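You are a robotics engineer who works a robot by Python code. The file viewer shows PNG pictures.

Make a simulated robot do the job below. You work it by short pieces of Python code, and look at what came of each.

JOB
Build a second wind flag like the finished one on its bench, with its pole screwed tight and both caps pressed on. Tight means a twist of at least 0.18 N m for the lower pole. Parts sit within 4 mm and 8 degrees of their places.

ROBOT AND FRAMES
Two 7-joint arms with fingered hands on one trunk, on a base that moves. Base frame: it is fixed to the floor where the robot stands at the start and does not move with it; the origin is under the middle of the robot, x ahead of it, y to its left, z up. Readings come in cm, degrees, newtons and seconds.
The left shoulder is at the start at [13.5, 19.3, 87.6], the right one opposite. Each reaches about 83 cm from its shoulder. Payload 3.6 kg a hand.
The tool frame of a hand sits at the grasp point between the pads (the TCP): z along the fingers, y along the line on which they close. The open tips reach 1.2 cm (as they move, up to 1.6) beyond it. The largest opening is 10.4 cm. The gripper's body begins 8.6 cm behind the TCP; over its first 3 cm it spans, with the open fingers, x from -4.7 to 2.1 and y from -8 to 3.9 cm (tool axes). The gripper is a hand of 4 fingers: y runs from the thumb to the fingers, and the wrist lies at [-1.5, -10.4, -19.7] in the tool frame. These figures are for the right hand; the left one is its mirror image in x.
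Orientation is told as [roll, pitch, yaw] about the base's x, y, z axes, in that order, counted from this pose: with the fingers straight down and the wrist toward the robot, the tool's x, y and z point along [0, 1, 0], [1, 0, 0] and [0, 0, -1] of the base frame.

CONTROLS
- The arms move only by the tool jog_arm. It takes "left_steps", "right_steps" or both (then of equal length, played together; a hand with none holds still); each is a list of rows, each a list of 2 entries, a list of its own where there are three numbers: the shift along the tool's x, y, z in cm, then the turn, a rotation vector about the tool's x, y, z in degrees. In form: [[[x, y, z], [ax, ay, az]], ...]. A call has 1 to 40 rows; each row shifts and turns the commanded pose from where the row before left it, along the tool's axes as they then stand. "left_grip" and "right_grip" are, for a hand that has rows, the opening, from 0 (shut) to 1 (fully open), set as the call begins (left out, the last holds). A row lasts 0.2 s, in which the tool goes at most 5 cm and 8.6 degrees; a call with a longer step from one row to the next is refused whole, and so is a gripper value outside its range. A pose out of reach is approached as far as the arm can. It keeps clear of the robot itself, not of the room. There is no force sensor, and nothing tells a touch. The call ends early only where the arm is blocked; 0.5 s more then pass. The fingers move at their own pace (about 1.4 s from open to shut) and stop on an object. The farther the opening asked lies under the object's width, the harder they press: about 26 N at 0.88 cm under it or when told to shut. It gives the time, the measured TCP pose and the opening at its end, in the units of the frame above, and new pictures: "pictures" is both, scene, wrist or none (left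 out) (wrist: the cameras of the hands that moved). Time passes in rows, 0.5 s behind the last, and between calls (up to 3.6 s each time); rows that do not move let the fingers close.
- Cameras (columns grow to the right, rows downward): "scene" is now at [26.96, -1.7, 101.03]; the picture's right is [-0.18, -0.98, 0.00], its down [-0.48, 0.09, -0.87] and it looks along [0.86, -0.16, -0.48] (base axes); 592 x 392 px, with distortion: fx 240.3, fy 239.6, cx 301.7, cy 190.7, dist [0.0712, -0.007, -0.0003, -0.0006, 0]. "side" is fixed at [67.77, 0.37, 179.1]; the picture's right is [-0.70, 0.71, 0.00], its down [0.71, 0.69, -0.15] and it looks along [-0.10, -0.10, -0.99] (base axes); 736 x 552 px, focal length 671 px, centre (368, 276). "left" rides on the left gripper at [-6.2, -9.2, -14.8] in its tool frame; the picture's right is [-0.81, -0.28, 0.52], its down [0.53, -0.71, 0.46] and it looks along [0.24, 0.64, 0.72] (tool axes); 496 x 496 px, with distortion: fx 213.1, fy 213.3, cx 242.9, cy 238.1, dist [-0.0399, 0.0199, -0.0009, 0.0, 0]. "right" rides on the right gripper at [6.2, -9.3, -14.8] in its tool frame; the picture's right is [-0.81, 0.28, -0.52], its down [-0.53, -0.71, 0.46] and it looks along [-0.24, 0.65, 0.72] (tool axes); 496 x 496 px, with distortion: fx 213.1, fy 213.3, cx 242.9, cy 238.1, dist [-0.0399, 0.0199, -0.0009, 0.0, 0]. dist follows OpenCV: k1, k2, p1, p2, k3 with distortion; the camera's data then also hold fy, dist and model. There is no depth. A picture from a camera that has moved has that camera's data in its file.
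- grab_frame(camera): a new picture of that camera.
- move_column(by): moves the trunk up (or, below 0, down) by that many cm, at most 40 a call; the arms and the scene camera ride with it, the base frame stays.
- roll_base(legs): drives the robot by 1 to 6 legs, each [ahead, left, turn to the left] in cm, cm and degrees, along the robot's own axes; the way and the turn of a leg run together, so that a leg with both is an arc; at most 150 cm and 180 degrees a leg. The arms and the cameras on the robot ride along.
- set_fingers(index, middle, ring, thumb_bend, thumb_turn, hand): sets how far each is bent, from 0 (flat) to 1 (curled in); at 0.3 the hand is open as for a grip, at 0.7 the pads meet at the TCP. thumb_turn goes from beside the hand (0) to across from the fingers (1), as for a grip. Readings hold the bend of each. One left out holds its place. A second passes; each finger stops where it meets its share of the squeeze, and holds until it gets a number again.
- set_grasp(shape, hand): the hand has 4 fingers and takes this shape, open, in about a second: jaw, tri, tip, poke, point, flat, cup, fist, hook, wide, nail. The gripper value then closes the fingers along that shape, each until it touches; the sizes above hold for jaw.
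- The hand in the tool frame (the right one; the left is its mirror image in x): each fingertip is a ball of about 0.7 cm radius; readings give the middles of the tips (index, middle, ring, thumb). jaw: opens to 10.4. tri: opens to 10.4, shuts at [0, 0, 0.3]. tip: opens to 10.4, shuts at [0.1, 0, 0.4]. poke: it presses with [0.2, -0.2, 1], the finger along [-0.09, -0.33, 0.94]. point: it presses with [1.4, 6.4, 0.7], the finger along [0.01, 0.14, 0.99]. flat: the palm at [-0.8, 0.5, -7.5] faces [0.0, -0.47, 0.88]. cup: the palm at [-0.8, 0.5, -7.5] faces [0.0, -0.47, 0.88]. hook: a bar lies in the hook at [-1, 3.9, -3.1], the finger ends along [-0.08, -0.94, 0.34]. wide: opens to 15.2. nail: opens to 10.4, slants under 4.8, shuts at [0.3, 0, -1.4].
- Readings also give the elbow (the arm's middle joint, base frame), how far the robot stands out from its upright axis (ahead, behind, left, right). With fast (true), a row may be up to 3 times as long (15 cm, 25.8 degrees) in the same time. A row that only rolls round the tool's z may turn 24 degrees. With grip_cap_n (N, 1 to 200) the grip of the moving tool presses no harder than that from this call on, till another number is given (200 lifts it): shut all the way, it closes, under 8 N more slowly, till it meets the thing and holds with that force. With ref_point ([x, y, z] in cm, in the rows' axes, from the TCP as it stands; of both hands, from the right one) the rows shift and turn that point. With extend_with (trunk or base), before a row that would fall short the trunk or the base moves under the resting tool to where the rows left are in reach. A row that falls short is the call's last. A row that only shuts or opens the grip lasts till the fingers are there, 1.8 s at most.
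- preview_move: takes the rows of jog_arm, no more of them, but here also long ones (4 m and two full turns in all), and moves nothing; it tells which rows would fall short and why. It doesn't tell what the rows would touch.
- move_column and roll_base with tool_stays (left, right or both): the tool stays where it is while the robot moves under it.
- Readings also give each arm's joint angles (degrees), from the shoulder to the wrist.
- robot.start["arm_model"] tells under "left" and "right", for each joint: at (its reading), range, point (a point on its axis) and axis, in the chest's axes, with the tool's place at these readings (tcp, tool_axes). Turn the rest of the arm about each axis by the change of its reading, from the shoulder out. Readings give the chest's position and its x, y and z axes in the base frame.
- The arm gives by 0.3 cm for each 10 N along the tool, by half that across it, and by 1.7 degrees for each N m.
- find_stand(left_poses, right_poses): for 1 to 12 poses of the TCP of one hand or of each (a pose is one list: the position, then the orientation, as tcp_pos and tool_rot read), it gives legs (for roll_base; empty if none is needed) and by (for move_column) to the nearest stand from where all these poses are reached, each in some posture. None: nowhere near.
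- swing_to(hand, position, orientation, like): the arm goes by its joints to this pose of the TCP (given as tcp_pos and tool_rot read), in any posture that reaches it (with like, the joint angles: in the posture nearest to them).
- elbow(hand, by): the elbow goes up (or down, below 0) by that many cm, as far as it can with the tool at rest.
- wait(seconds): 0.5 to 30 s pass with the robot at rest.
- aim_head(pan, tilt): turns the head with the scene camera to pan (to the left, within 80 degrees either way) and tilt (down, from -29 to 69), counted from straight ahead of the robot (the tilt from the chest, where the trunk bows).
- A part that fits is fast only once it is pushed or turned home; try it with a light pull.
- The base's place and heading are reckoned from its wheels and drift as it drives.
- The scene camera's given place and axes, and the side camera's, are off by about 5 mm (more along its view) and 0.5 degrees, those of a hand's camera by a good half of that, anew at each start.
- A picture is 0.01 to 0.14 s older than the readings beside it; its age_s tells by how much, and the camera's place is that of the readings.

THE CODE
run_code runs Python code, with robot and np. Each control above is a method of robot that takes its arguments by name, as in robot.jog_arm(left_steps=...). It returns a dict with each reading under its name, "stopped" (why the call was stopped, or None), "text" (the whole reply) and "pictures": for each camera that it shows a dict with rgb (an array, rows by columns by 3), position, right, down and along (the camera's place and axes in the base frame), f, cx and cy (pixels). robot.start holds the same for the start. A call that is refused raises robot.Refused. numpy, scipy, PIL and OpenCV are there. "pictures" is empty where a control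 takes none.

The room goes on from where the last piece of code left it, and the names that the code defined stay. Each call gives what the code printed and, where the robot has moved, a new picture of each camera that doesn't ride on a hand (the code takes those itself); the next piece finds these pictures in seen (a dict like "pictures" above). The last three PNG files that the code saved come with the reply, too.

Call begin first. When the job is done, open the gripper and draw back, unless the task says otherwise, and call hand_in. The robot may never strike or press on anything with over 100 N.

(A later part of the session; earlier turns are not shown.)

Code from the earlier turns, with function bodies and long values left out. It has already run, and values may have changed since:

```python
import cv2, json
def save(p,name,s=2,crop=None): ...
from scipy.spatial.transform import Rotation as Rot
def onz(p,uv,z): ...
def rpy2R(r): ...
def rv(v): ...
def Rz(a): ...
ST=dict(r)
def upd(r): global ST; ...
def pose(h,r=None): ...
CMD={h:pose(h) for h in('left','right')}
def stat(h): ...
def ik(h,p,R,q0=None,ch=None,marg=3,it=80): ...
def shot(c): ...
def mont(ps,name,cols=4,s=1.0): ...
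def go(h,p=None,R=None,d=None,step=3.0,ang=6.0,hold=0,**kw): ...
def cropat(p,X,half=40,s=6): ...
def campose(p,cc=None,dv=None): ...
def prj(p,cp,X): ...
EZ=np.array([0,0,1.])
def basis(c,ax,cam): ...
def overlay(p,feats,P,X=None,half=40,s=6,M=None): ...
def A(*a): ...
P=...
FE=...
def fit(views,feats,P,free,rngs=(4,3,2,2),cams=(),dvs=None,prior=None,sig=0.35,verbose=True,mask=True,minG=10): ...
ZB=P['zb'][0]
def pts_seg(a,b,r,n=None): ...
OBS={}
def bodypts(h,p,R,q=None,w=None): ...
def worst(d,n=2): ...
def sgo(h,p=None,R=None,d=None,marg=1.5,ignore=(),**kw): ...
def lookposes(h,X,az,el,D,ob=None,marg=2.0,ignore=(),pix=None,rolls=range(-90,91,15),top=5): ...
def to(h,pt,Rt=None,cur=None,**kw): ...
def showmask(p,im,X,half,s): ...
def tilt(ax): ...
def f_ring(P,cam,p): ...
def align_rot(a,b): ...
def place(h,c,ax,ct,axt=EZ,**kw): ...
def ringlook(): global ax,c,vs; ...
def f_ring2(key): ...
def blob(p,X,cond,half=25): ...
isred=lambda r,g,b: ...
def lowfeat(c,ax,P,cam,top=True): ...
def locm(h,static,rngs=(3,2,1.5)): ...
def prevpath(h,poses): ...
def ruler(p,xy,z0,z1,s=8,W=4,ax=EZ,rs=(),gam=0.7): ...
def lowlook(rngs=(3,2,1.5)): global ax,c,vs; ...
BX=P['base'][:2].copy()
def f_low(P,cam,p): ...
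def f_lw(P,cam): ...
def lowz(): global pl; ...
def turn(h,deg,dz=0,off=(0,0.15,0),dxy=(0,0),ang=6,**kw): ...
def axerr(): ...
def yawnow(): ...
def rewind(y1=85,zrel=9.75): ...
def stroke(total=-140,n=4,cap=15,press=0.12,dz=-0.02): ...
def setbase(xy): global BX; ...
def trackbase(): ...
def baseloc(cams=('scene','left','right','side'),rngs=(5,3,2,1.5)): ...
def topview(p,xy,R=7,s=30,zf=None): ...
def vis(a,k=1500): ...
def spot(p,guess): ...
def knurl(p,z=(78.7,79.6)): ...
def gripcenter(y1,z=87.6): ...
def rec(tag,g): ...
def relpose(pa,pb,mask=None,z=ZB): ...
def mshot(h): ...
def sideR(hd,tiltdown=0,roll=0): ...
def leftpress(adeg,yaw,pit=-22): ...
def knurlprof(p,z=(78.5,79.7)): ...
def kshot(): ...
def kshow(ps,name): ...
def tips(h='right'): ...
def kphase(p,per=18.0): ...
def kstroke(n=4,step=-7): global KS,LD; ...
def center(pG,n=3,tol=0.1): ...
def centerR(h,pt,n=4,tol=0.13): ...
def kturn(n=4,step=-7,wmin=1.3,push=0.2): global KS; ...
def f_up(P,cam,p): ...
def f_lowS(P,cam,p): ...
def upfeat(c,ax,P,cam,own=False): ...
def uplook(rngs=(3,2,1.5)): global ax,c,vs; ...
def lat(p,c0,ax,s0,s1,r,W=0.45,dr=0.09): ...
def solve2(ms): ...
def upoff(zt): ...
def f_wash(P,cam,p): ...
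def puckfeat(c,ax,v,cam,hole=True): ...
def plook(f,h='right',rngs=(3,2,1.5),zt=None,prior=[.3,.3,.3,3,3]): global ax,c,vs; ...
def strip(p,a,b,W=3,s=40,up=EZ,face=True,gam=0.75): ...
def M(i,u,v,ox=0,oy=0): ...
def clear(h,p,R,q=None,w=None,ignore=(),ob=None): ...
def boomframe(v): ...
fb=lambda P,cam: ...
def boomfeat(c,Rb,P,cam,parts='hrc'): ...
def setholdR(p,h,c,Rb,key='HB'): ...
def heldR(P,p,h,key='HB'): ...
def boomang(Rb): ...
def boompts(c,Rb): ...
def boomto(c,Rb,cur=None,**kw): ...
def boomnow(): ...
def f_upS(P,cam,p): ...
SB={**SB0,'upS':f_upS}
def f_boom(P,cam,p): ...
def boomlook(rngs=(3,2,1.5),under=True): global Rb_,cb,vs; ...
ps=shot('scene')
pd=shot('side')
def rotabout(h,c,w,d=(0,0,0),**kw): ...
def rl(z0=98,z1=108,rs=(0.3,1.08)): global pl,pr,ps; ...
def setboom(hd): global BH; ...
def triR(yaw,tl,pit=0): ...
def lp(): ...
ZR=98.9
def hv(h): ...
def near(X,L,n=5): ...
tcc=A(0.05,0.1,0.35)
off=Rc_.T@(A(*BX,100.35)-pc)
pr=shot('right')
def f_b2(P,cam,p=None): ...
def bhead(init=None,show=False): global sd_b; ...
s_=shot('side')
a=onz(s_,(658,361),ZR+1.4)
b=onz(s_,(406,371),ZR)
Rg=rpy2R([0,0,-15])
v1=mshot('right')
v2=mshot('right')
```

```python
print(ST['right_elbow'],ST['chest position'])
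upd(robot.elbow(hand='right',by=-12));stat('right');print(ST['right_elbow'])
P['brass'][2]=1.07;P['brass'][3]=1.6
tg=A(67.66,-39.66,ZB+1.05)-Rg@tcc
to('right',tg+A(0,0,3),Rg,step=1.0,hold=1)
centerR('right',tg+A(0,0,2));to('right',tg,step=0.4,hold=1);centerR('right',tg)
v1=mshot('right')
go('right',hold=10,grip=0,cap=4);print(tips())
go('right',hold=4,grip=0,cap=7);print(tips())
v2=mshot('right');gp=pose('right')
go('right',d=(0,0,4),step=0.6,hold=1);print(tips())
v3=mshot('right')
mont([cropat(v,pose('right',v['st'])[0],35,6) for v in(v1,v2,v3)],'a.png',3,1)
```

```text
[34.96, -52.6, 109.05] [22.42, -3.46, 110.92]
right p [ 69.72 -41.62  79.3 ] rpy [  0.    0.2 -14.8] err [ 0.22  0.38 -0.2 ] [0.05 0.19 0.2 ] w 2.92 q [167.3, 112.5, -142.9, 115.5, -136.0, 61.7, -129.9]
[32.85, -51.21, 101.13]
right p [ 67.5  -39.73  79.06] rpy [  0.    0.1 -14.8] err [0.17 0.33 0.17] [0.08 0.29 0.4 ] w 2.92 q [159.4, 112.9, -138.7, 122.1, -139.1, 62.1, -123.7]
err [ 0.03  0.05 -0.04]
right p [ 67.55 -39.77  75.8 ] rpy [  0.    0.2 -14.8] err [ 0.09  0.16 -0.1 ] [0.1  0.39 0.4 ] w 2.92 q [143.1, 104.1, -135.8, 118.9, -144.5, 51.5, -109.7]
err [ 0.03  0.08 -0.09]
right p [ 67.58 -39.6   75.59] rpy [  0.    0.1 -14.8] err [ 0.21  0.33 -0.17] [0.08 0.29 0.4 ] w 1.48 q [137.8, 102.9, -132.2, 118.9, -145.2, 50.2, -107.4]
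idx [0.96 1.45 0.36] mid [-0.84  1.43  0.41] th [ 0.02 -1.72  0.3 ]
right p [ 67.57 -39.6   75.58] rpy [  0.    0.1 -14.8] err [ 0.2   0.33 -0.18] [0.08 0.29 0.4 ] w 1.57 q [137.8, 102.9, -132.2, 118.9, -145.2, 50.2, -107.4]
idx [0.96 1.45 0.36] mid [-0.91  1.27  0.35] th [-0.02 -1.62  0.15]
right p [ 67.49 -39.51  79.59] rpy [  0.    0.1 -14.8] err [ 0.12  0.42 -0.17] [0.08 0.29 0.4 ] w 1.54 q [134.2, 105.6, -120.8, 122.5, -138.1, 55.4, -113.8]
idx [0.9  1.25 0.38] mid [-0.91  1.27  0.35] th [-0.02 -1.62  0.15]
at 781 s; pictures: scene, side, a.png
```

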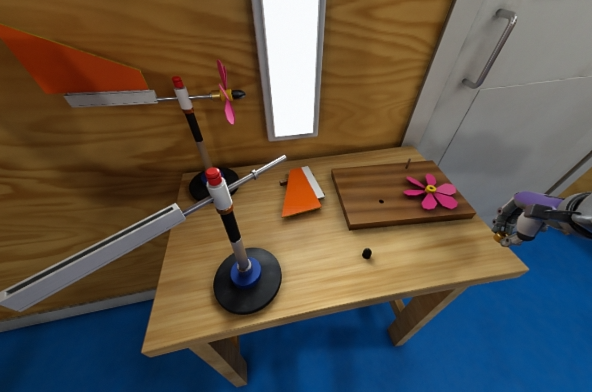

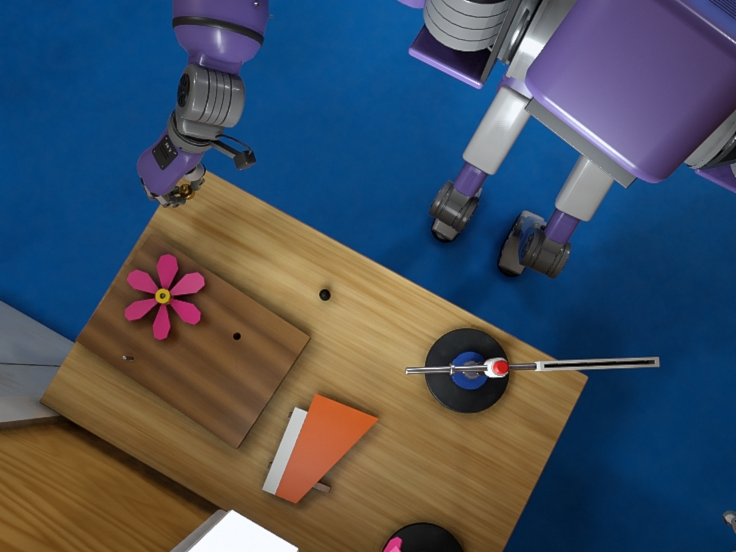

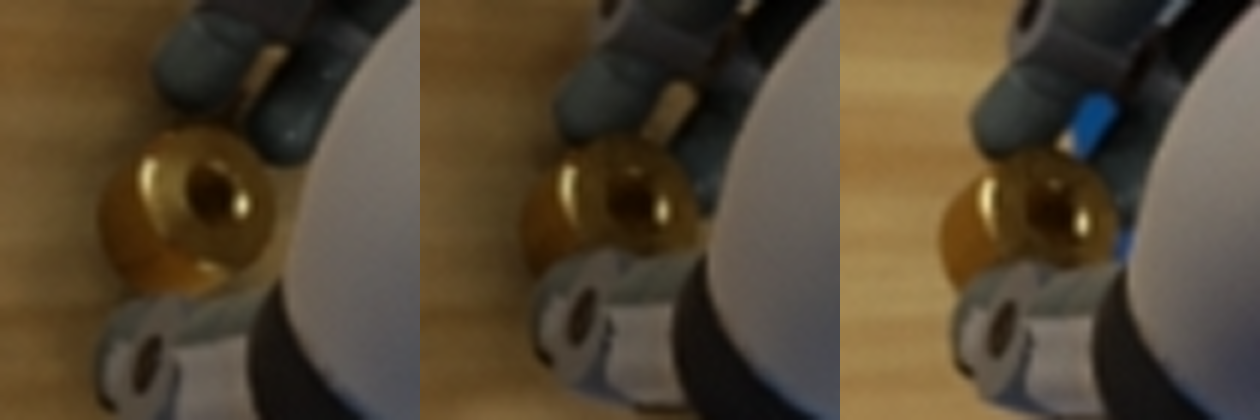

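```python
def simpath(h,wps,n=8,ignore=()):
    p0,Ra=CMD[h];q=ST[h+'_joint angles']
    for p1,Rb in wps:
        p1=A(*p1);w=Rot.from_matrix(Ra.T@Rb).as_rotvec(degrees=True);out={};em=0
        for t in np.linspace(0,1,n+1)[1:]:
            p=p0+t*(p1-p0);R=Ra@rv(w*t);q,e=ik(h,p,R,q);em=max(em,e)
            for k,v in clear(h,p,R,q,ignore=ignore).items(): out[k]=min(out.get(k,99),v)
        print(p1,'rot %.0f'%np.linalg.norm(w),'e %.2f'%em,q.round(),worst(out,3));p0,Ra=p1,Rb
OBS['prop']=np.vstack([pts_seg(A(81.02,-30.3,77.8)+hv(a)*5.2,A(81.02,-30.3,77.8)-hv(a)*5.2,1.2) for a in range(0,180,20)])
Ri=sideR(136.8)@rv([0,0,-60]);pi=A(*BX,ZR)+hv(-43.2)*16
wps=[((74,-25,95),rpy2R([0,0,-15])),((72,-14,100),rpy2R([30,0,-10])),(pi+hv(-43.2)*6,Ri),(pi,Ri)]
simpath('right',wps);print(prevpath('right',wps))
```

```text
[ 74. -25.  95.] rot 0 e 0.00 [ 146.   77. -107.  122. -118.   84. -103.] [('bench', 6.3), ('prop', 6.6), ('board', 6.8)]
[ 72. -14. 100.] rot 30 e 0.00 [ 146.   80. -102.  130. -113.   63.  -87.] [('prop', 15.5), ('boom', 16.4), ('board', 17.7)]
[72.2  -4.82 98.9 ] rot 115 e 11.59 [  72.   -8.   44.   82.  -79.  112. -169.] [('bench', 5.1), ('prop', 5.5), ('board', 6.4)]
[67.82 -0.71 98.9 ] rot 0 e 11.02 [  68.  -14.   40.   91.  -81.  112. -169.] [('boom', 3.8), ('prop', 5.6), ('bench', 6.4)]
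17 every row is in reach
{'stopped': None, 'text': 'every row is in reach\nright fingertips at the last pose, as now bent (base frame): [[67.5, -0.4, 100.5], [68.6, 0.8, 99.6], [74.1, -3.5, 97.2], [67.2, -1.0, 97.5]]', 'every row is in reach': '', 'right fingertips at the last pose, as now bent (base frame)': [[67.5, -0.4, 100.5], [68.6, 0.8, 99.6], [74.1, -3.5, 97.2], [67.2, -1.0, 97.5]], 'pictures': {}}
at 781 s; pictures: scene, side
```

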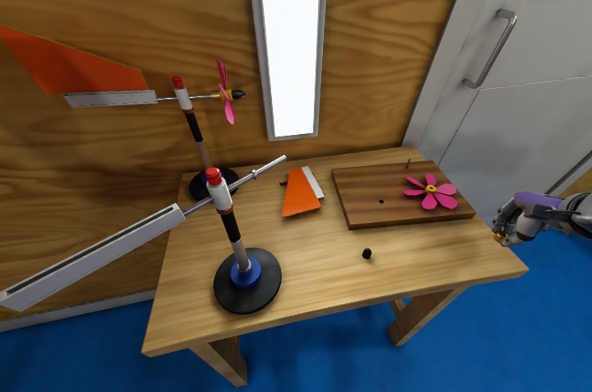

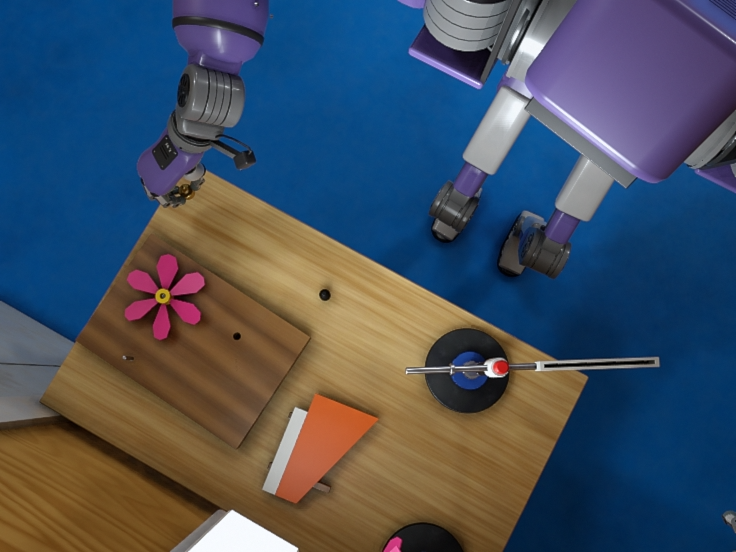

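```python
for ro in (-30,0,20,40,60,90,120):
    Ri=sideR(136.8)@rv([0,0,ro]);print('roll',ro)
    wps=[((74,-22,100),rpy2R([0,0,-15])),(pi+hv(-43.2)*6+A(0,0,2),Ri),(pi+hv(-43.2)*-10,Ri)]
    simpath('right',wps,n=10)
```

```text
roll -30
[ 74. -22. 100.] rot 0 e 0.00 [ 150.   71. -102.  120. -112.   90. -102.] [('bench', 6.4), ('board', 7.0), ('prop', 7.0)]
[ 72.2   -4.82 100.9 ] rot 121 e 2.80 [  75.   -0.   36.   75.  -88.  112. -169.] [('bench', 7.6), ('prop', 9.0), ('boom', 9.8)]
[60.53  6.13 98.9 ] rot 0 e 3.27 [  56.  -20.   26.   99.  -93.  108. -169.] [('boom', 0.1), ('bench', 4.5), ('stud', 4.7)]
roll 0
[ 74. -22. 100.] rot 0 e 0.00 [ 150.   71. -102.  120. -112.   90. -102.] [('bench', 6.4), ('board', 7.0), ('prop', 7.0)]
[ 72.2   -4.82 100.9 ] rot 105 e 0.01 [  78.   46.  -33.   75.  -37.   73. -169.] [('boom', 9.7), ('lamp', 12.5), ('prop', 12.8)]
[60.53  6.13 98.9 ] rot 0 e 0.00 [  68.   46.  -39.  106.  -46.   45. -161.] [('boom', 0.1), ('stud', 4.3), ('prop', 12.7)]
roll 20
[ 74. -22. 100.] rot 0 e 0.00 [ 150.   71. -102.  120. -112.   90. -102.] [('bench', 6.4), ('board', 7.0), ('prop', 7.0)]
[ 72.2   -4.82 100.9 ] rot 97 e 0.00 [ 112.   58.  -87.   77.  -14.   65. -166.] [('boom', 9.7), ('lamp', 13.0), ('wall', 16.5)]
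[60.53  6.13 98.9 ] rot 0 e 0.00 [ 110.   58.  -91.  109.  -18.   33. -162.] [('boom', 0.1), ('stud', 4.0), ('fin', 13.4)]
roll 40
[ 74. -22. 100.] rot 0 e 0.00 [ 150.   71. -102.  120. -112.   90. -102.] [('bench', 6.4), ('board', 7.0), ('prop', 7.0)]
[ 72.2   -4.82 100.9 ] rot 92 e 0.00 [ 118.   57.  -89.   75.  -25.   71. -142.] [('boom', 9.6), ('lamp', 13.4), ('wall', 15.6)]
[60.53  6.13 98.9 ] rot 0 e 0.00 [ 118.   57.  -94.  107.  -32.   41. -129.] [('boom', 0.0), ('stud', 4.1), ('fin', 13.8)]
roll 60
[ 74. -22. 100.] rot 0 e 0.00 [ 150.   71. -102.  120. -112.   90. -102.] [('bench', 6.4), ('board', 7.0), ('prop', 7.0)]
[ 72.2   -4.82 100.9 ] rot 90 e 0.00 [ 122.   52.  -90.   70.  -32.   82. -122.] [('boom', 9.6), ('lamp', 13.1), ('wall', 13.5)]
[60.53  6.13 98.9 ] rot 0 e 0.00 [ 122.   53.  -94.  103.  -38.   53. -106.] [('boom', 0.0), ('stud', 4.3), ('lamp', 13.0)]
roll 90
[ 74. -22. 100.] rot 0 e 0.00 [ 150.   71. -102.  120. -112.   90. -102.] [('bench', 6.4), ('board', 7.0), ('prop', 7.0)]
[ 72.2   -4.82 100.9 ] rot 93 e 0.00 [ 125.   41.  -93.   54.  -36.  103. -100.] [('lamp', 7.4), ('wall', 9.1), ('boom', 9.6)]
[60.53  6.13 98.9 ] rot 0 e 0.00 [124.  44. -93.  91. -37.  75. -81.] [('boom', 0.0), ('stud', 4.5), ('lamp', 7.2)]
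roll 120
[ 74. -22. 100.] rot 0 e 0.00 [ 150.   71. -102.  120. -112.   90. -102.] [('bench', 6.4), ('board', 7.0), ('prop', 7.0)]
[ 72.2   -4.82 100.9 ] rot 104 e 1.97 [ 142.   26. -144.   45.   -2.  112.  -96.] [('lamp', 3.4), ('wall', 5.7), ('boom', 9.6)]
[60.53  6.13 98.9 ] rot 0 e 1.23 [ 149.   21. -142.   76.    3.   89.  -88.] [('boom', -0.1), ('lamp', 3.2), ('stud', 4.3)]
at 781 s; pictures: none, as the robot has not moved
```

```python
Ri=sideR(136.8)@rv([0,0,65]);tipX=A(*BX,ZR)+hv(-43.2)*10.9
qi,_=ik('right',tipX,Ri,[122,52,-90,70,-32,82,-122]);obR=np.vstack([bodypts('right',tipX+hv(-43.2)*s,Ri,qi,1.6) for s in(-5,1,6)])
OBS['newprop']=np.vstack([pts_seg(A(*BX,ZR)+hv(-43.2)*s+rv(hv(-43.2)*a)@EZ*5.4,A(*BX,ZR)+hv(-43.2)*s-rv(hv(-43.2)*a)@EZ*5.4,1.0) for a in range(0,180,20) for s in(8,13)])
for az,D in ((70,14),(80,14),(80,18),(90,15),(90,19),(100,18),(190,18),(200,22)):
    print(az,D);o=lookposes('left',tipX,az,0,D,ob=obR,marg=2.0,top=2)
```

```text
70 14
80 14
80 18
90 15
[71.17  2.4  90.46] [-78.65  -3.79 -11.64] [('newprop', 2.2), ('boom', 2.3)] [ 84.  27. -60.  78. 133. -40.   1.] (0.75, 0.25)
[59.4   4.63 86.15] [-74.11  20.05 -42.43] [('boom', 2.0), ('stud', 2.5)] [ 92.  28. -70.  74. 129. -75.  11.] (0.65, -0.5)
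90 19
[68.74  6.4  88.92] [-81.7   10.9  -11.83] [('boom', 3.9), ('newprop', 4.0)] [ 86.  34. -64.  81. 133. -44.  15.] (0.75, 0.25)
[66.31  5.75 89.11] [-74.13  -1.98 -29.39] [('boom', 2.8), ('newprop', 2.8)] [ 89.  28. -63.  70. 138. -63.  -8.] (0.55, -0.1)
100 18
[65.53  7.96 85.5 ] [-54.37  -2.85 -29.39] [('boom', 3.6), ('newprop', 5.5)] [ 91.  34. -66.  80. 123. -56.  -7.] (0.65, -0.5)
[62.03  7.34 85.36] [-63.94   8.73 -29.88] [('stud', 3.6), ('boom', 3.8)] [ 90.  36. -68.  82. 125. -60.   4.] (0.65, -0.5)
190 18
[60.14 -2.7  86.15] [-74.11  20.05  57.57] [('stud', 3.3), ('newprop', 5.0)] [ 42.  11. -61. 131. -33. -78. 140.] (0.65, -0.5)
[61.62 -5.04 88.74] [-81.26  11.46  44.56] [('newprop', 2.1), ('other', 2.4)] [ 38.  10. -55. 128. -29. -57. 129.] (0.3, -0.55)
200 22
[57.4  -4.67 86.15] [-74.11  20.05  67.57] [('newprop', 6.9), ('bench', 7.2)] [ 30.   0. -64. 128. -53. -80. 140.] (0.65, -0.5)
[59.26 -6.72 88.74] [-81.26  11.46  54.56] [('newprop', 4.2), ('other', 4.8)] [ 24.  -2. -57. 127. -50. -57. 128.] (0.3, -0.55)
at 781 s; pictures: none, as the robot has not moved
```

```python
OBS['boomS']=np.vstack([boompts(A(*BX,ZR),Rz(h)) for h in(-53,-43,-33)])
res={}
for az,el,D in ((85,5,22),(95,5,22),(95,5,26),(105,5,24),(90,15,22),(100,15,22),(190,5,25),(205,5,25)):
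    print(az,el,D);res[az,el,D]=lookposes('left',tipX,az,el,D,ob=obR,marg=3.0,top=2,pix=[(0.55,-0.1),(0.3,-0.55),(0.65,-0.5),(0,-0.6),(0.75,0.25),(0.85,-0.7),(0.9,-0.1)])
```

```text
85 5 22
95 5 22
[63.28 12.19 86.6 ] [-68.03  22.99 -14.79] [('boomS', 3.2), ('stud', 5.0)] [ 92.  44. -68.  86. 122. -57.  26.] (0.9, -0.1)
[66.66 12.45 87.05] [-62.8    8.91 -14.65] [('boomS', 3.2), ('boom', 5.9)] [ 91.  41. -66.  82. 123. -53.  12.] (0.9, -0.1)
95 5 26
[62.94 16.16 86.95] [-68.03  22.99 -14.79] [('boomS', 5.4), ('stud', 6.7)] [ 92.  46. -67.  83. 126. -62.  22.] (0.9, -0.1)
[62.76 13.51 89.78] [-77.11  13.53 -24.03] [('boomS', 4.6), ('stud', 5.0)] [ 90.  42. -64.  79. 137. -65.   9.] (0.55, -0.1)
105 5 24
[69.46 16.35 89.43] [-29.97 -21.85 -31.1 ] [('boomS', 4.2), ('fin', 4.7)] [ 92.  44. -60.  86. 118. -48. -26.] (0.65, -0.5)
[66.52 15.74 87.55] [-40.76 -11.05 -26.71] [('boomS', 4.2), ('boom', 6.8)] [ 92.  45. -63.  86. 119. -53. -14.] (0.65, -0.5)
90 15 22
[64.11 14.22 88.43] [-57.55  26.02 -15.43] [('boomS', 3.6), ('boom', 6.4)] [ 99.  41. -68.  82. 115. -68.  30.] (0.9, -0.1)
[67.49 14.1  88.86] [-53.17  12.13 -17.89] [('boomS', 3.4), ('fin', 5.0)] [ 99.  38. -66.  78. 115. -63.  15.] (0.9, -0.1)
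100 15 22
[67.67 15.34 89.27] [-33.29  -4.32 -32.71] [('boomS', 3.7), ('fin', 4.4)] [100.  39. -65.  82. 111. -63.  -9.] (0.65, -0.5)
[67.82 17.92 88.18] [-27.49   0.57 -28.95] [('boomS', 4.2), ('fin', 5.5)] [102.  41. -66.  84. 103. -64.  -3.] (0.85, -0.7)
190 5 25
[54.51  0.67 89.69] [-77.11  13.53  70.97] [('stud', 3.5), ('newprop', 4.6)] [  6.  -6. -53. 138. -65. -59. 124.] (0.55, -0.1)
205 5 25
[56.62 -8.73 89.72] [-78.31  15.56  60.25] [('newprop', 6.1), ('other', 7.3)] [ 23.  -6. -65. 128. -58. -70. 131.] (0.3, -0.55)
[54.3   0.64 89.92] [-69.77   0.48  85.55] [('newprop', 4.6), ('stud', 4.8)] [ 26.  -6. -69. 127. -81. -92. 127.] (0.55, -0.1)
at 781 s; pictures: none, as the robot has not moved
```

```python
LO=(A(62.94,16.16,86.95),rpy2R([-68.03,22.99,-14.79]))
wl=[((62,30,100),rpy2R([-55,10,-15])),((63,22,89),LO[1]),LO]
simpath('left',wl,ignore=('newprop',))
for p_,R_ in wl: sgo('left',p_,R_,marg=2.0,ignore=('newprop',))
sgo('right',(72,-28,92),rpy2R([0,0,-15]),marg=1.5,ignore=('newprop',))
sgo('right',(74,-20,102),rpy2R([0,0,-15]),marg=2,ignore=('newprop',))
sgo('right',tipX+hv(-43.2)*10+A(0,0,2),Ri,marg=2,ignore=('newprop',))
sgo('right',tipX+hv(-43.2)*5,Ri,marg=2,ignore=('newprop',),hold=2)
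pl=mshot('left');pr=mshot('right');mont([pl,pr],'a.png',2,1.5)
```

```text
[ 62.  30. 100.] rot 39 e 0.00 [106.  55. -58.  73. 127. -82.   9.] [('fin', 8.5), ('boomS', 12.0), ('boom', 12.6)]
[63. 22. 89.] rot 18 e 0.00 [ 94.  48. -64.  75. 129. -71.  17.] [('fin', 7.9), ('boomS', 8.5), ('bench', 10.3)]
[62.94 16.16 86.95] rot 0 e 0.01 [ 91.  46. -66.  83. 125. -62.  22.] [('boomS', 5.4), ('stud', 6.7), ('boom', 7.9)]
left p [ 61.96  30.01 100.1 ] rpy [-55.   10.1 -14.9] err [-0.04  0.01  0.1 ] [0.03 0.1  0.1 ] w 0.0 q [106.6, 55.0, -59.1, 72.8, 127.7, -81.7, 8.9]
left p [63.32 22.12 89.09] rpy [-68.2  23.3 -15. ] err [0.32 0.12 0.09] [-0.07  0.34 -0.14] w 0.0 q [94.8, 48.1, -64.4, 73.8, 129.4, -71.7, 17.1]
left p [63.16 16.32 87.02] rpy [-68.1  23.2 -14.8] err [0.22 0.16 0.07] [-0.01  0.22  0.02] w 0.0 q [92.8, 46.3, -67.5, 81.7, 126.5, -62.3, 21.5]
right p [ 71.84 -27.83  91.81] rpy [  0.    0.1 -14.8] err [-0.16  0.17 -0.19] [0.03 0.1  0.2 ] w 1.5 q [140.0, 85.2, -104.5, 126.4, -122.7, 80.9, -104.8]
right p [ 74.16 -19.98 102.  ] rpy [  0.    0.1 -14.8] err [0.16 0.02 0.  ] [0.03 0.1  0.2 ] w 1.51 q [149.9, 66.7, -99.3, 117.4, -109.8, 93.0, -101.1]
right p [ 71.56  -3.94 100.84] rpy [90.2 64.5 47.2] err [ 0.16  0.13 -0.06] [ 0.42 -0.28  0.22] w 1.42 q [118.9, 50.3, -85.3, 69.8, -35.9, 84.6, -116.0]
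right p [67.89 -0.28 98.94] rpy [91.  64.9 47.8] err [0.14 0.36 0.04] [0.36 0.24 0.09] w 1.47 q [116.1, 52.0, -85.2, 82.3, -37.6, 74.8, -111.2]
at 795 s; pictures: scene, side, a.png
```

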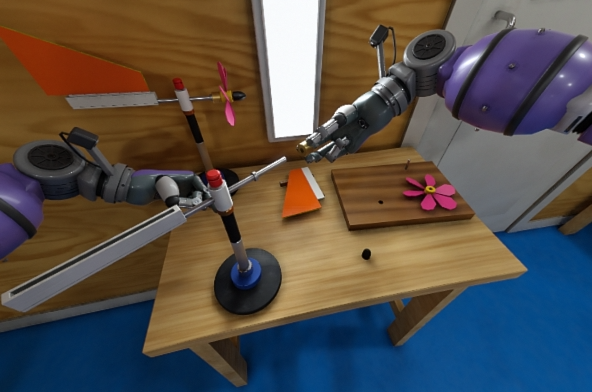

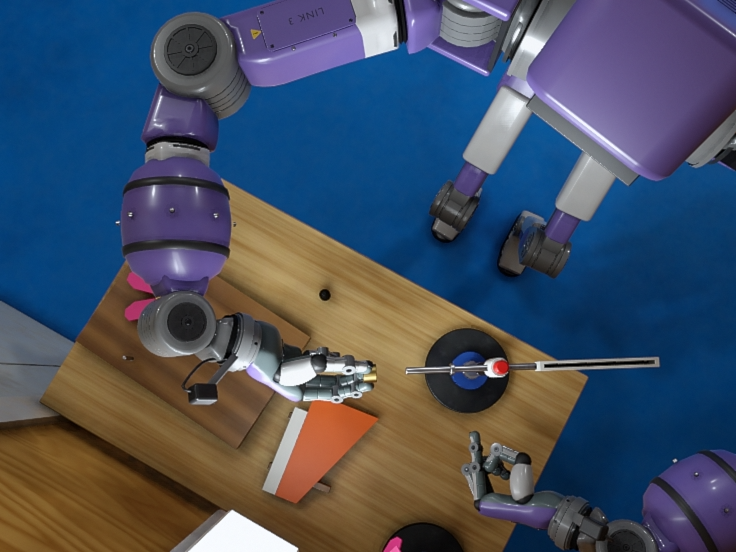

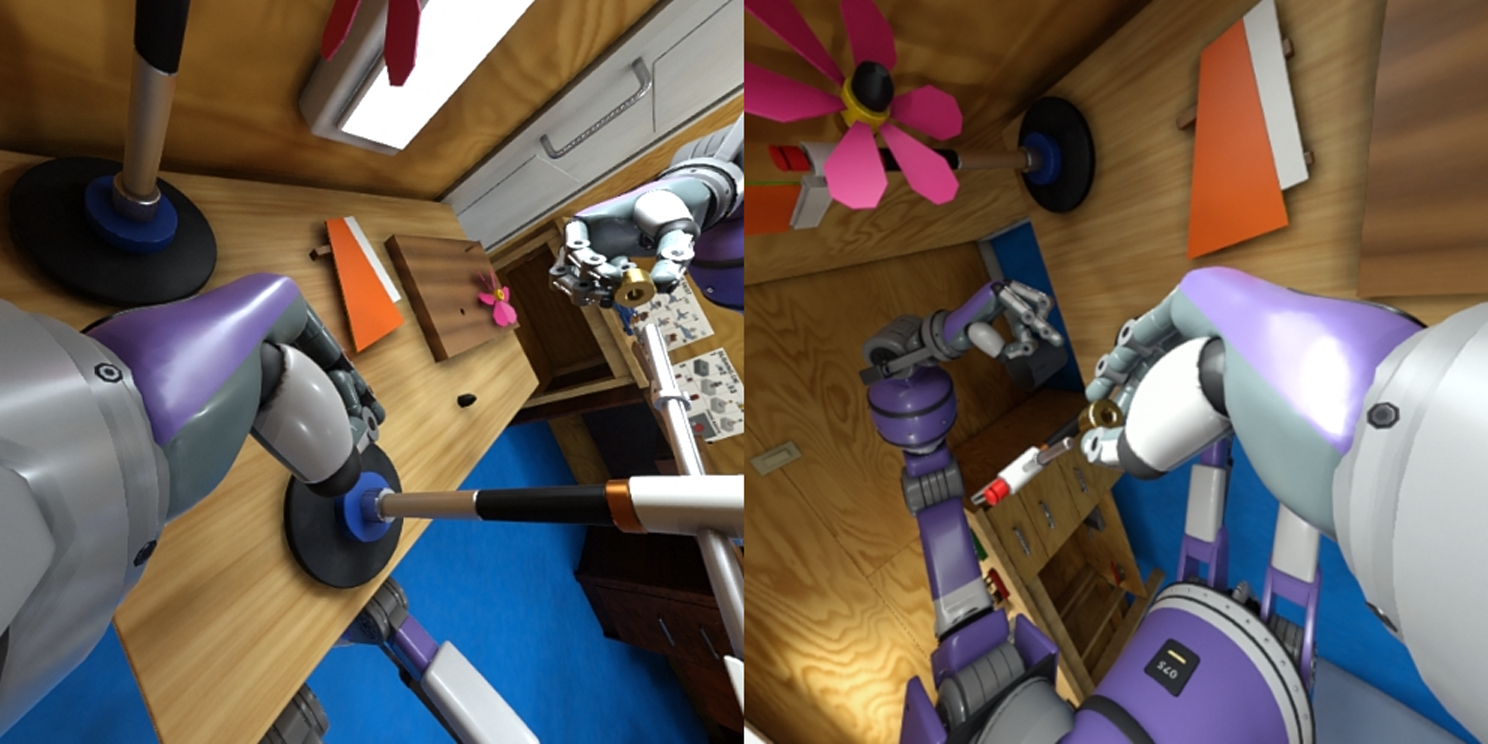

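```python
def axline():
    c,Rb=boomframe(P['bh']);return c,Rb[:,0]
def axstrip(p,s0,s1,rs=(),W=2.2,s=60,seg_=(6.3,10.3),gam=0.8,fix=True):
    c,d=axline();o=0
    if fix:
        o,w,rr=lat(p,c,d,*seg_,0.3,W=0.4,dr=0.05);c=c+o*w
    cp=campose(p);u,w,D=basis(c+d*10.9,d,cp[0])
    if w[2]<-0.3 or (abs(w[2])<=0.3 and w[0]<0): w=-w
    ts=np.arange(s0,s1,1/s);ys=np.arange(W,-W,-1/s);X=c+ts[None,:,None]*d+ys[:,None,None]*w
    uv=prj(p,cp,X.reshape(-1,3)).reshape(len(ys),len(ts),2).astype(np.float32);im=cv2.remap(p['rgb'],uv[...,0],uv[...,1],cv2.INTER_CUBIC);im=(255*(im/255.)**gam).astype(np.uint8)
    for t in range(int(np.ceil(s0)),int(s1)+1): x=int((t-s0)*s);cv2.line(im,(x,0),(x,8),(255,255,255),1);cv2.putText(im,str(t),(x+2,20),0,0.4,(255,255,255),1)
    for r_ in rs:
        for sg in(1,-1): im[int(round((W+sg*r_)*s)),::6]=(0,255,0)
    cv2.putText(im,'%s up=%s o=%.2f'%(p['cam'],np.round(w,2),o),(5,len(ys)-6),0,0.45,(255,255,0),1)
    return im
def al(s0=5,s1=16,rs=(0.3,1.07),**kw):
    global pl,pr,ps,pd
    pl=lp();pr=shot('right');ps=shot('scene');fit([ps],SB,P,[],rngs=(3,2,1.5),dvs=(0.15,0.15),verbose=False);pd=shot('side')
    mont([axstrip(p,s0,s1,rs,**kw) for p in(pl,pr,ps,pd)],'a.png',2,1.1)
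pl=lp();ps=shot('scene');fit([ps],SB,P,[],rngs=(3,2,1.5),dvs=(0.15,0.15),verbose=False);pd=shot('side')
pl['parts']='r';ps['parts']='rc';pd['parts']='rt'
print(fit([pl,ps,pd],{'b':f_b2},P,[('bh',[2,3,4])],rngs=(3,2,1.5),prior={'bh':[1,1,1,10,2,2]}),P['bh'])
c,d=axline();Ri=np.c_[EZ,np.cross(-d,EZ),-d];Ri=align_rot(sideR(P['bh'][3]+180)[:,2],-d)@sideR(P['bh'][3]+180)@rv([0,0,65])
hb=A(0,-0.1,1.35)
to('right',c+d*11.9-Ri@hb,Ri,step=0.8,hold=2)
al()
```

```text
rng 1.5 n 121 med|r| 0.637 frac>1px 0.24
({('bh', 2): 0.007, ('bh', 3): 0.039, ('bh', 4): 0.05}, array([], dtype=float64)) [ 56.16  10.24  98.98 -43.12   0.4    0.  ]
right p [65.94  1.08 99.01] rpy [89.4 64.9 46.2] err [0.22 0.23 0.07] [ 0.53  0.28 -0.05] w 1.46 q [116.2, 52.9, -85.2, 88.4, -39.2, 70.7, -107.7]
at 796 s; pictures: scene, side, a.png
```

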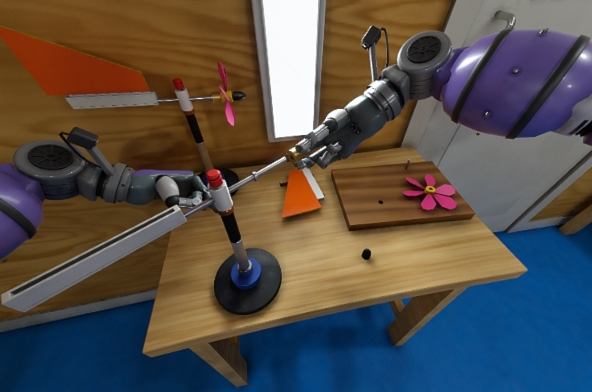

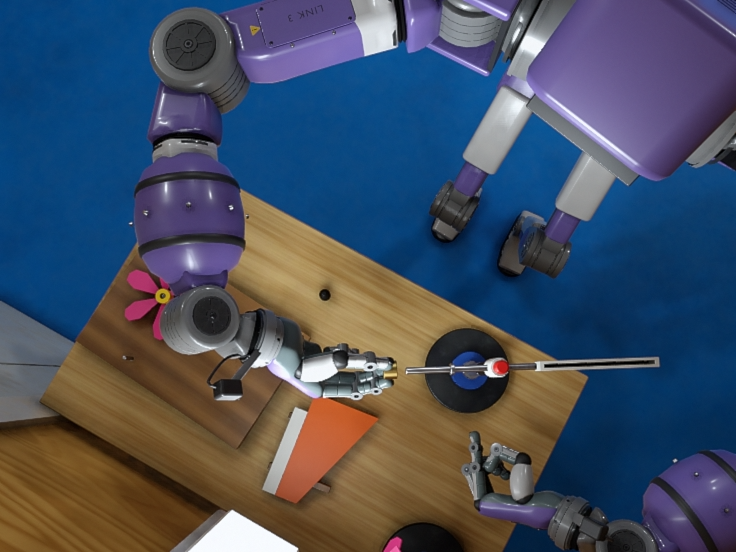

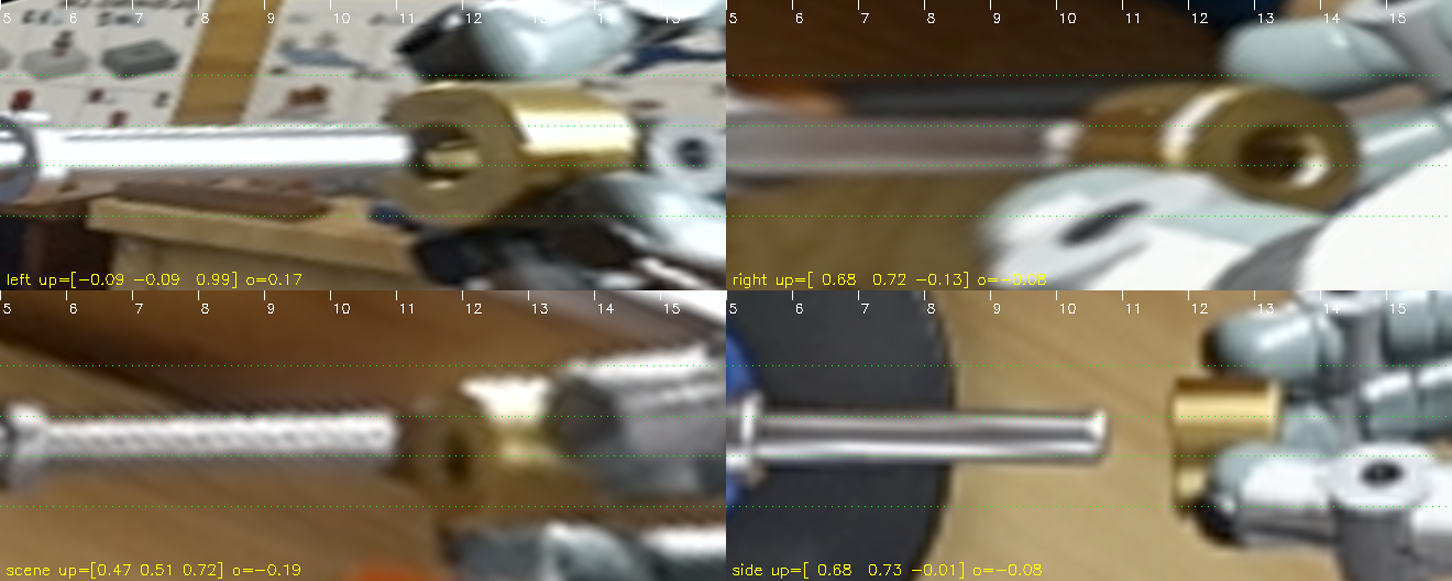

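```python
P['bd'][3]=0.36
def axstrip(p,s0,s1,rs=(),W=2.2,s=60,seg_=(7.0,10.3),gam=0.8,fix=False):
    c,d=axline();o=0
    if fix:
        o,w,rr=lat(p,c,d,*seg_,0.36,W=0.25,dr=0.03);c=c+o*w
    cp=campose(p);u,w,D=basis(c+d*10.9,d,cp[0])
    if w[2]<-0.3 or (abs(w[2])<=0.3 and w[0]<0): w=-w
    ts=np.arange(s0,s1,1/s);ys=np.arange(W,-W,-1/s);X=c+ts[None,:,None]*d+ys[:,None,None]*w
    uv=prj(p,cp,X.reshape(-1,3)).reshape(len(ys),len(ts),2).astype(np.float32);im=cv2.remap(p['rgb'],uv[...,0],uv[...,1],cv2.INTER_CUBIC);im=(255*(im/255.)**gam).astype(np.uint8)
    for t in range(int(np.ceil(s0)),int(s1)+1): x=int((t-s0)*s);cv2.line(im,(x,0),(x,8),(255,255,255),1);cv2.putText(im,str(t),(x+2,20),0,0.4,(255,255,255),1)
    for r_ in rs:
        for sg in(1,-1): im[int(round((W+sg*r_)*s)),::6]=(0,255,0)
    cv2.putText(im,'%s up=%s o=%.2f'%(p['cam'],np.round(w,2),o),(5,len(ys)-6),0,0.45,(255,255,0),1)
    return im
c,d=axline();sd=np.cross(EZ,d);print(sd)
go('right',d=sd*0.18+EZ*0.04-d*0.65,step=0.3,hold=2)
al(7,15,rs=(0.36,1.07),W=1.8,s=85)
```

```text
[ 0.68  0.73 -0.  ]
right p [65.47  1.68 98.92] rpy [89.3 64.8 46.2] err [ 0.1   0.25 -0.06] [0.58 0.18 0.05] w 1.44 q [116.0, 52.5, -85.2, 89.2, -39.5, 69.8, -107.1]
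at 797 s; pictures: scene, side, a.png
```

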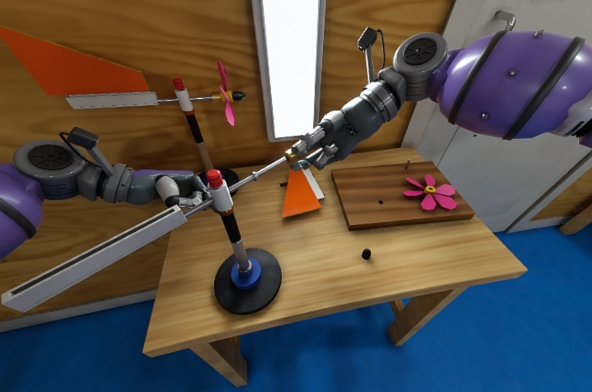

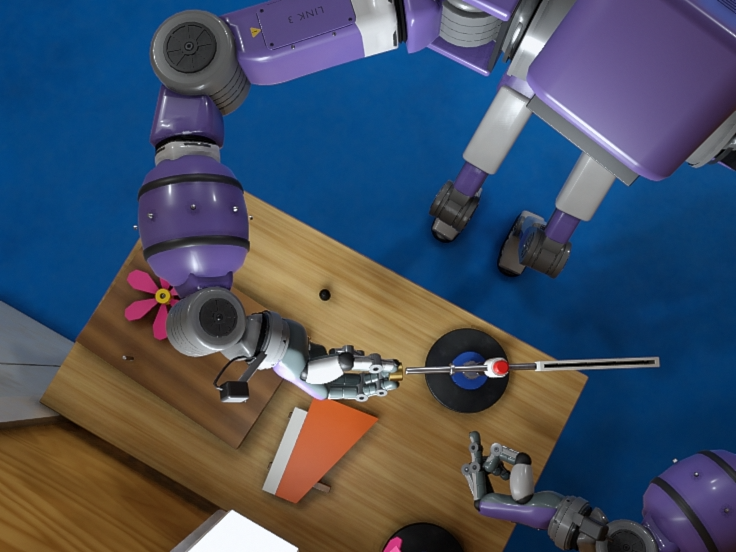

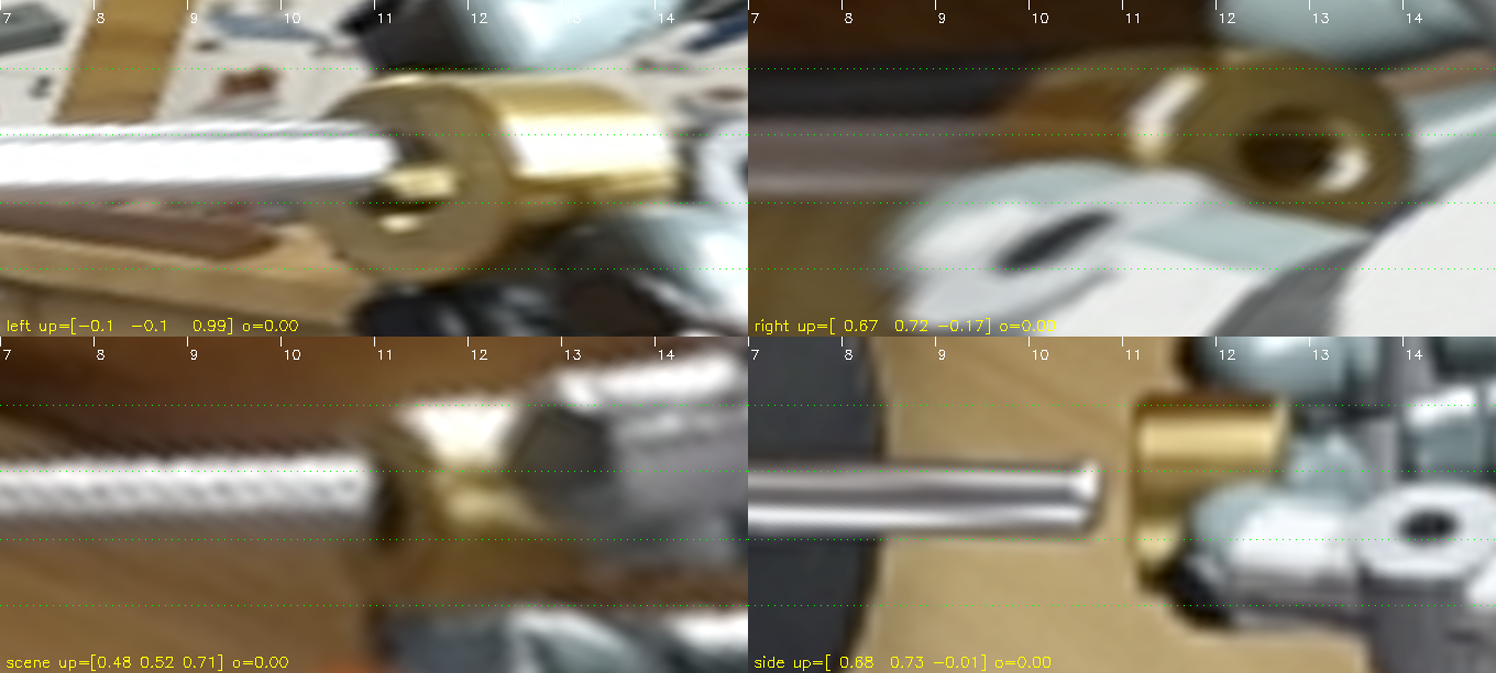

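```python
go('right',d=EZ*0.17-sd*0.02-d*0.15,step=0.3,hold=2)
al(7,15,rs=(0.36,1.07),W=1.8,s=85)
```

```text
right p [65.25  1.67 99.16] rpy [89.3 64.8 46.2] err [0.   0.16 0.01] [0.58 0.18 0.05] w 1.44 q [116.3, 52.7, -85.1, 89.7, -39.6, 69.7, -106.6]
at 798 s; pictures: scene, side, a.png
```

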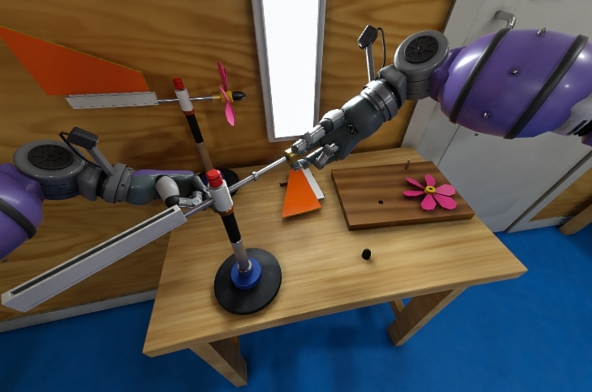

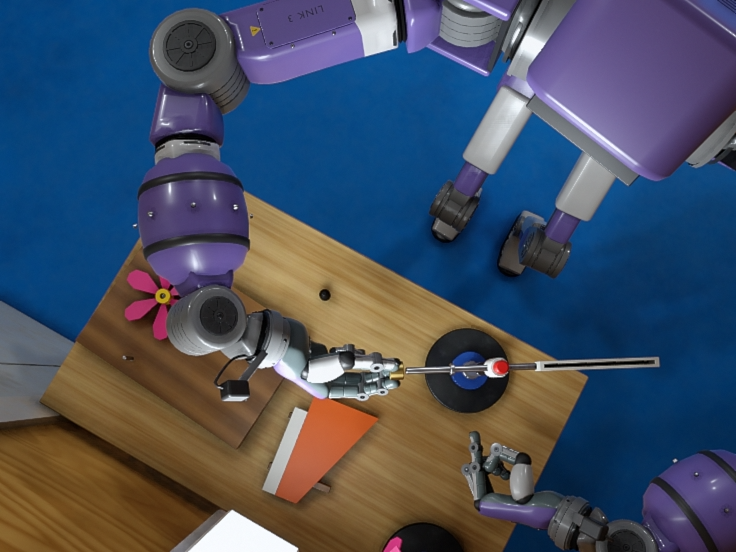

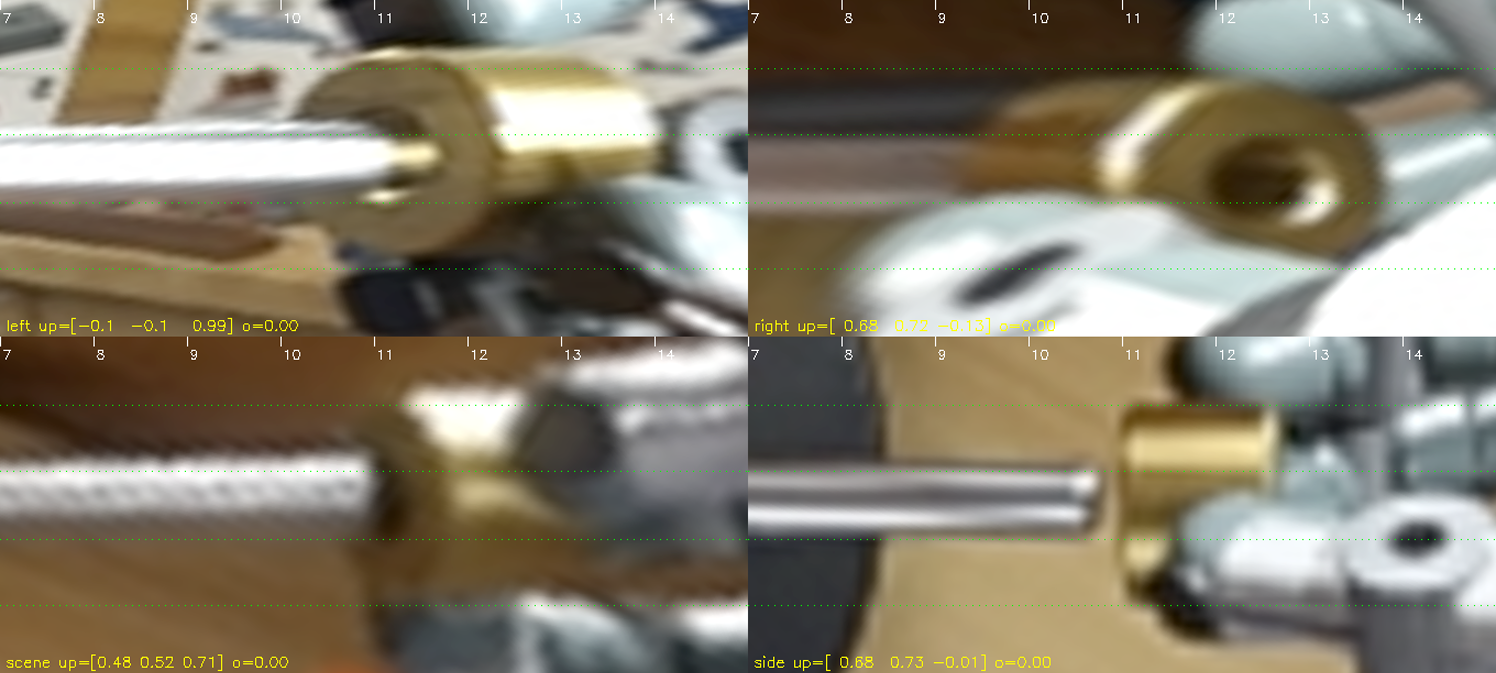

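```python
go('right',d=-EZ*0.05+sd*0.05-d*0.1,step=0.3,quiet=True)
go('right',d=-d*0.9,step=0.15,hold=1)
al(7,15,rs=(0.36,1.07),W=1.8,s=85);print(bhead())
```

```text
right p [64.58  2.4  99.21] rpy [89.4 64.9 46.3] err [0.03 0.17 0.12] [0.53 0.28 0.05] w 1.44 q [117.3, 52.6, -87.1, 91.6, -39.0, 67.4, -106.1]
-43.35
at 800 s; pictures: scene, side, a.png
```

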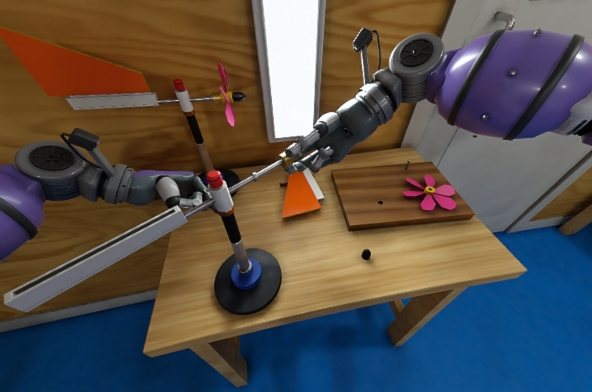

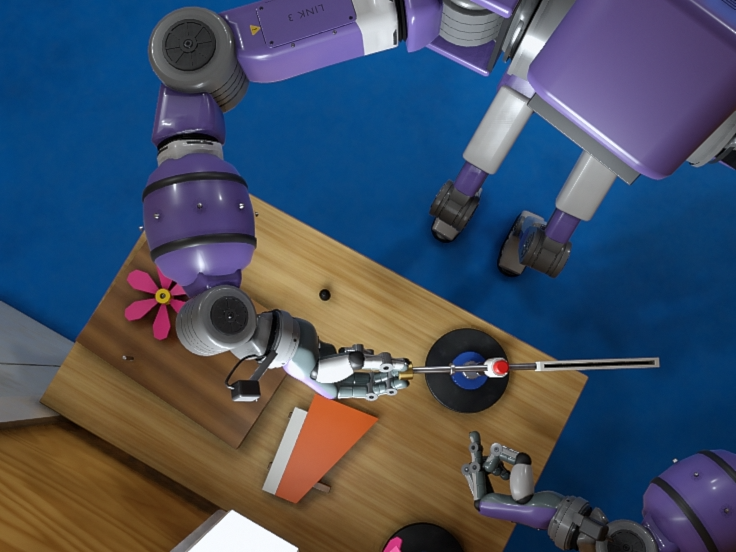

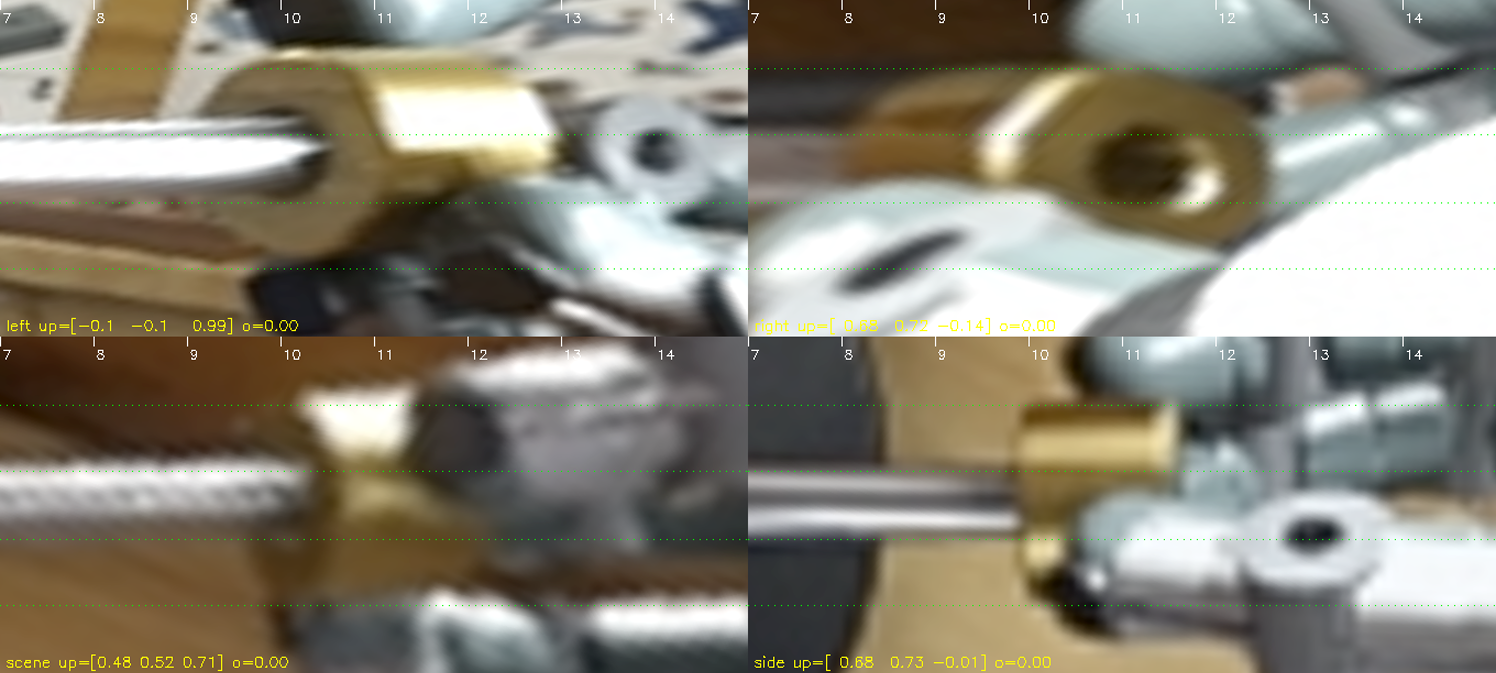

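```python
c,d=axline();sd=np.cross(EZ,d)
go('right',d=-d*2.0-EZ*0.06,step=0.3);print(bhead())
go('right',d=-d*2.1,step=0.3,hold=1);print(bhead())
al(3,12,rs=(0.36,1.07),W=1.8,s=75)
```

```text
right p [63.3   3.75 99.08] rpy [89.2 64.8 46.3] err [0.2  0.14 0.06] [0.55 0.15 0.24] w 1.5 q [117.2, 52.2, -87.1, 95.1, -40.2, 64.3, -103.6]
-43.27
right p [61.65  5.28 98.98] rpy [89.3 64.9 46.4] err [ 0.08  0.23 -0.02] [0.5  0.25 0.25] w 1.3 q [117.0, 51.5, -87.3, 98.5, -41.7, 61.1, -100.8]
-42.63
at 803 s; pictures: scene, side, a.png
```

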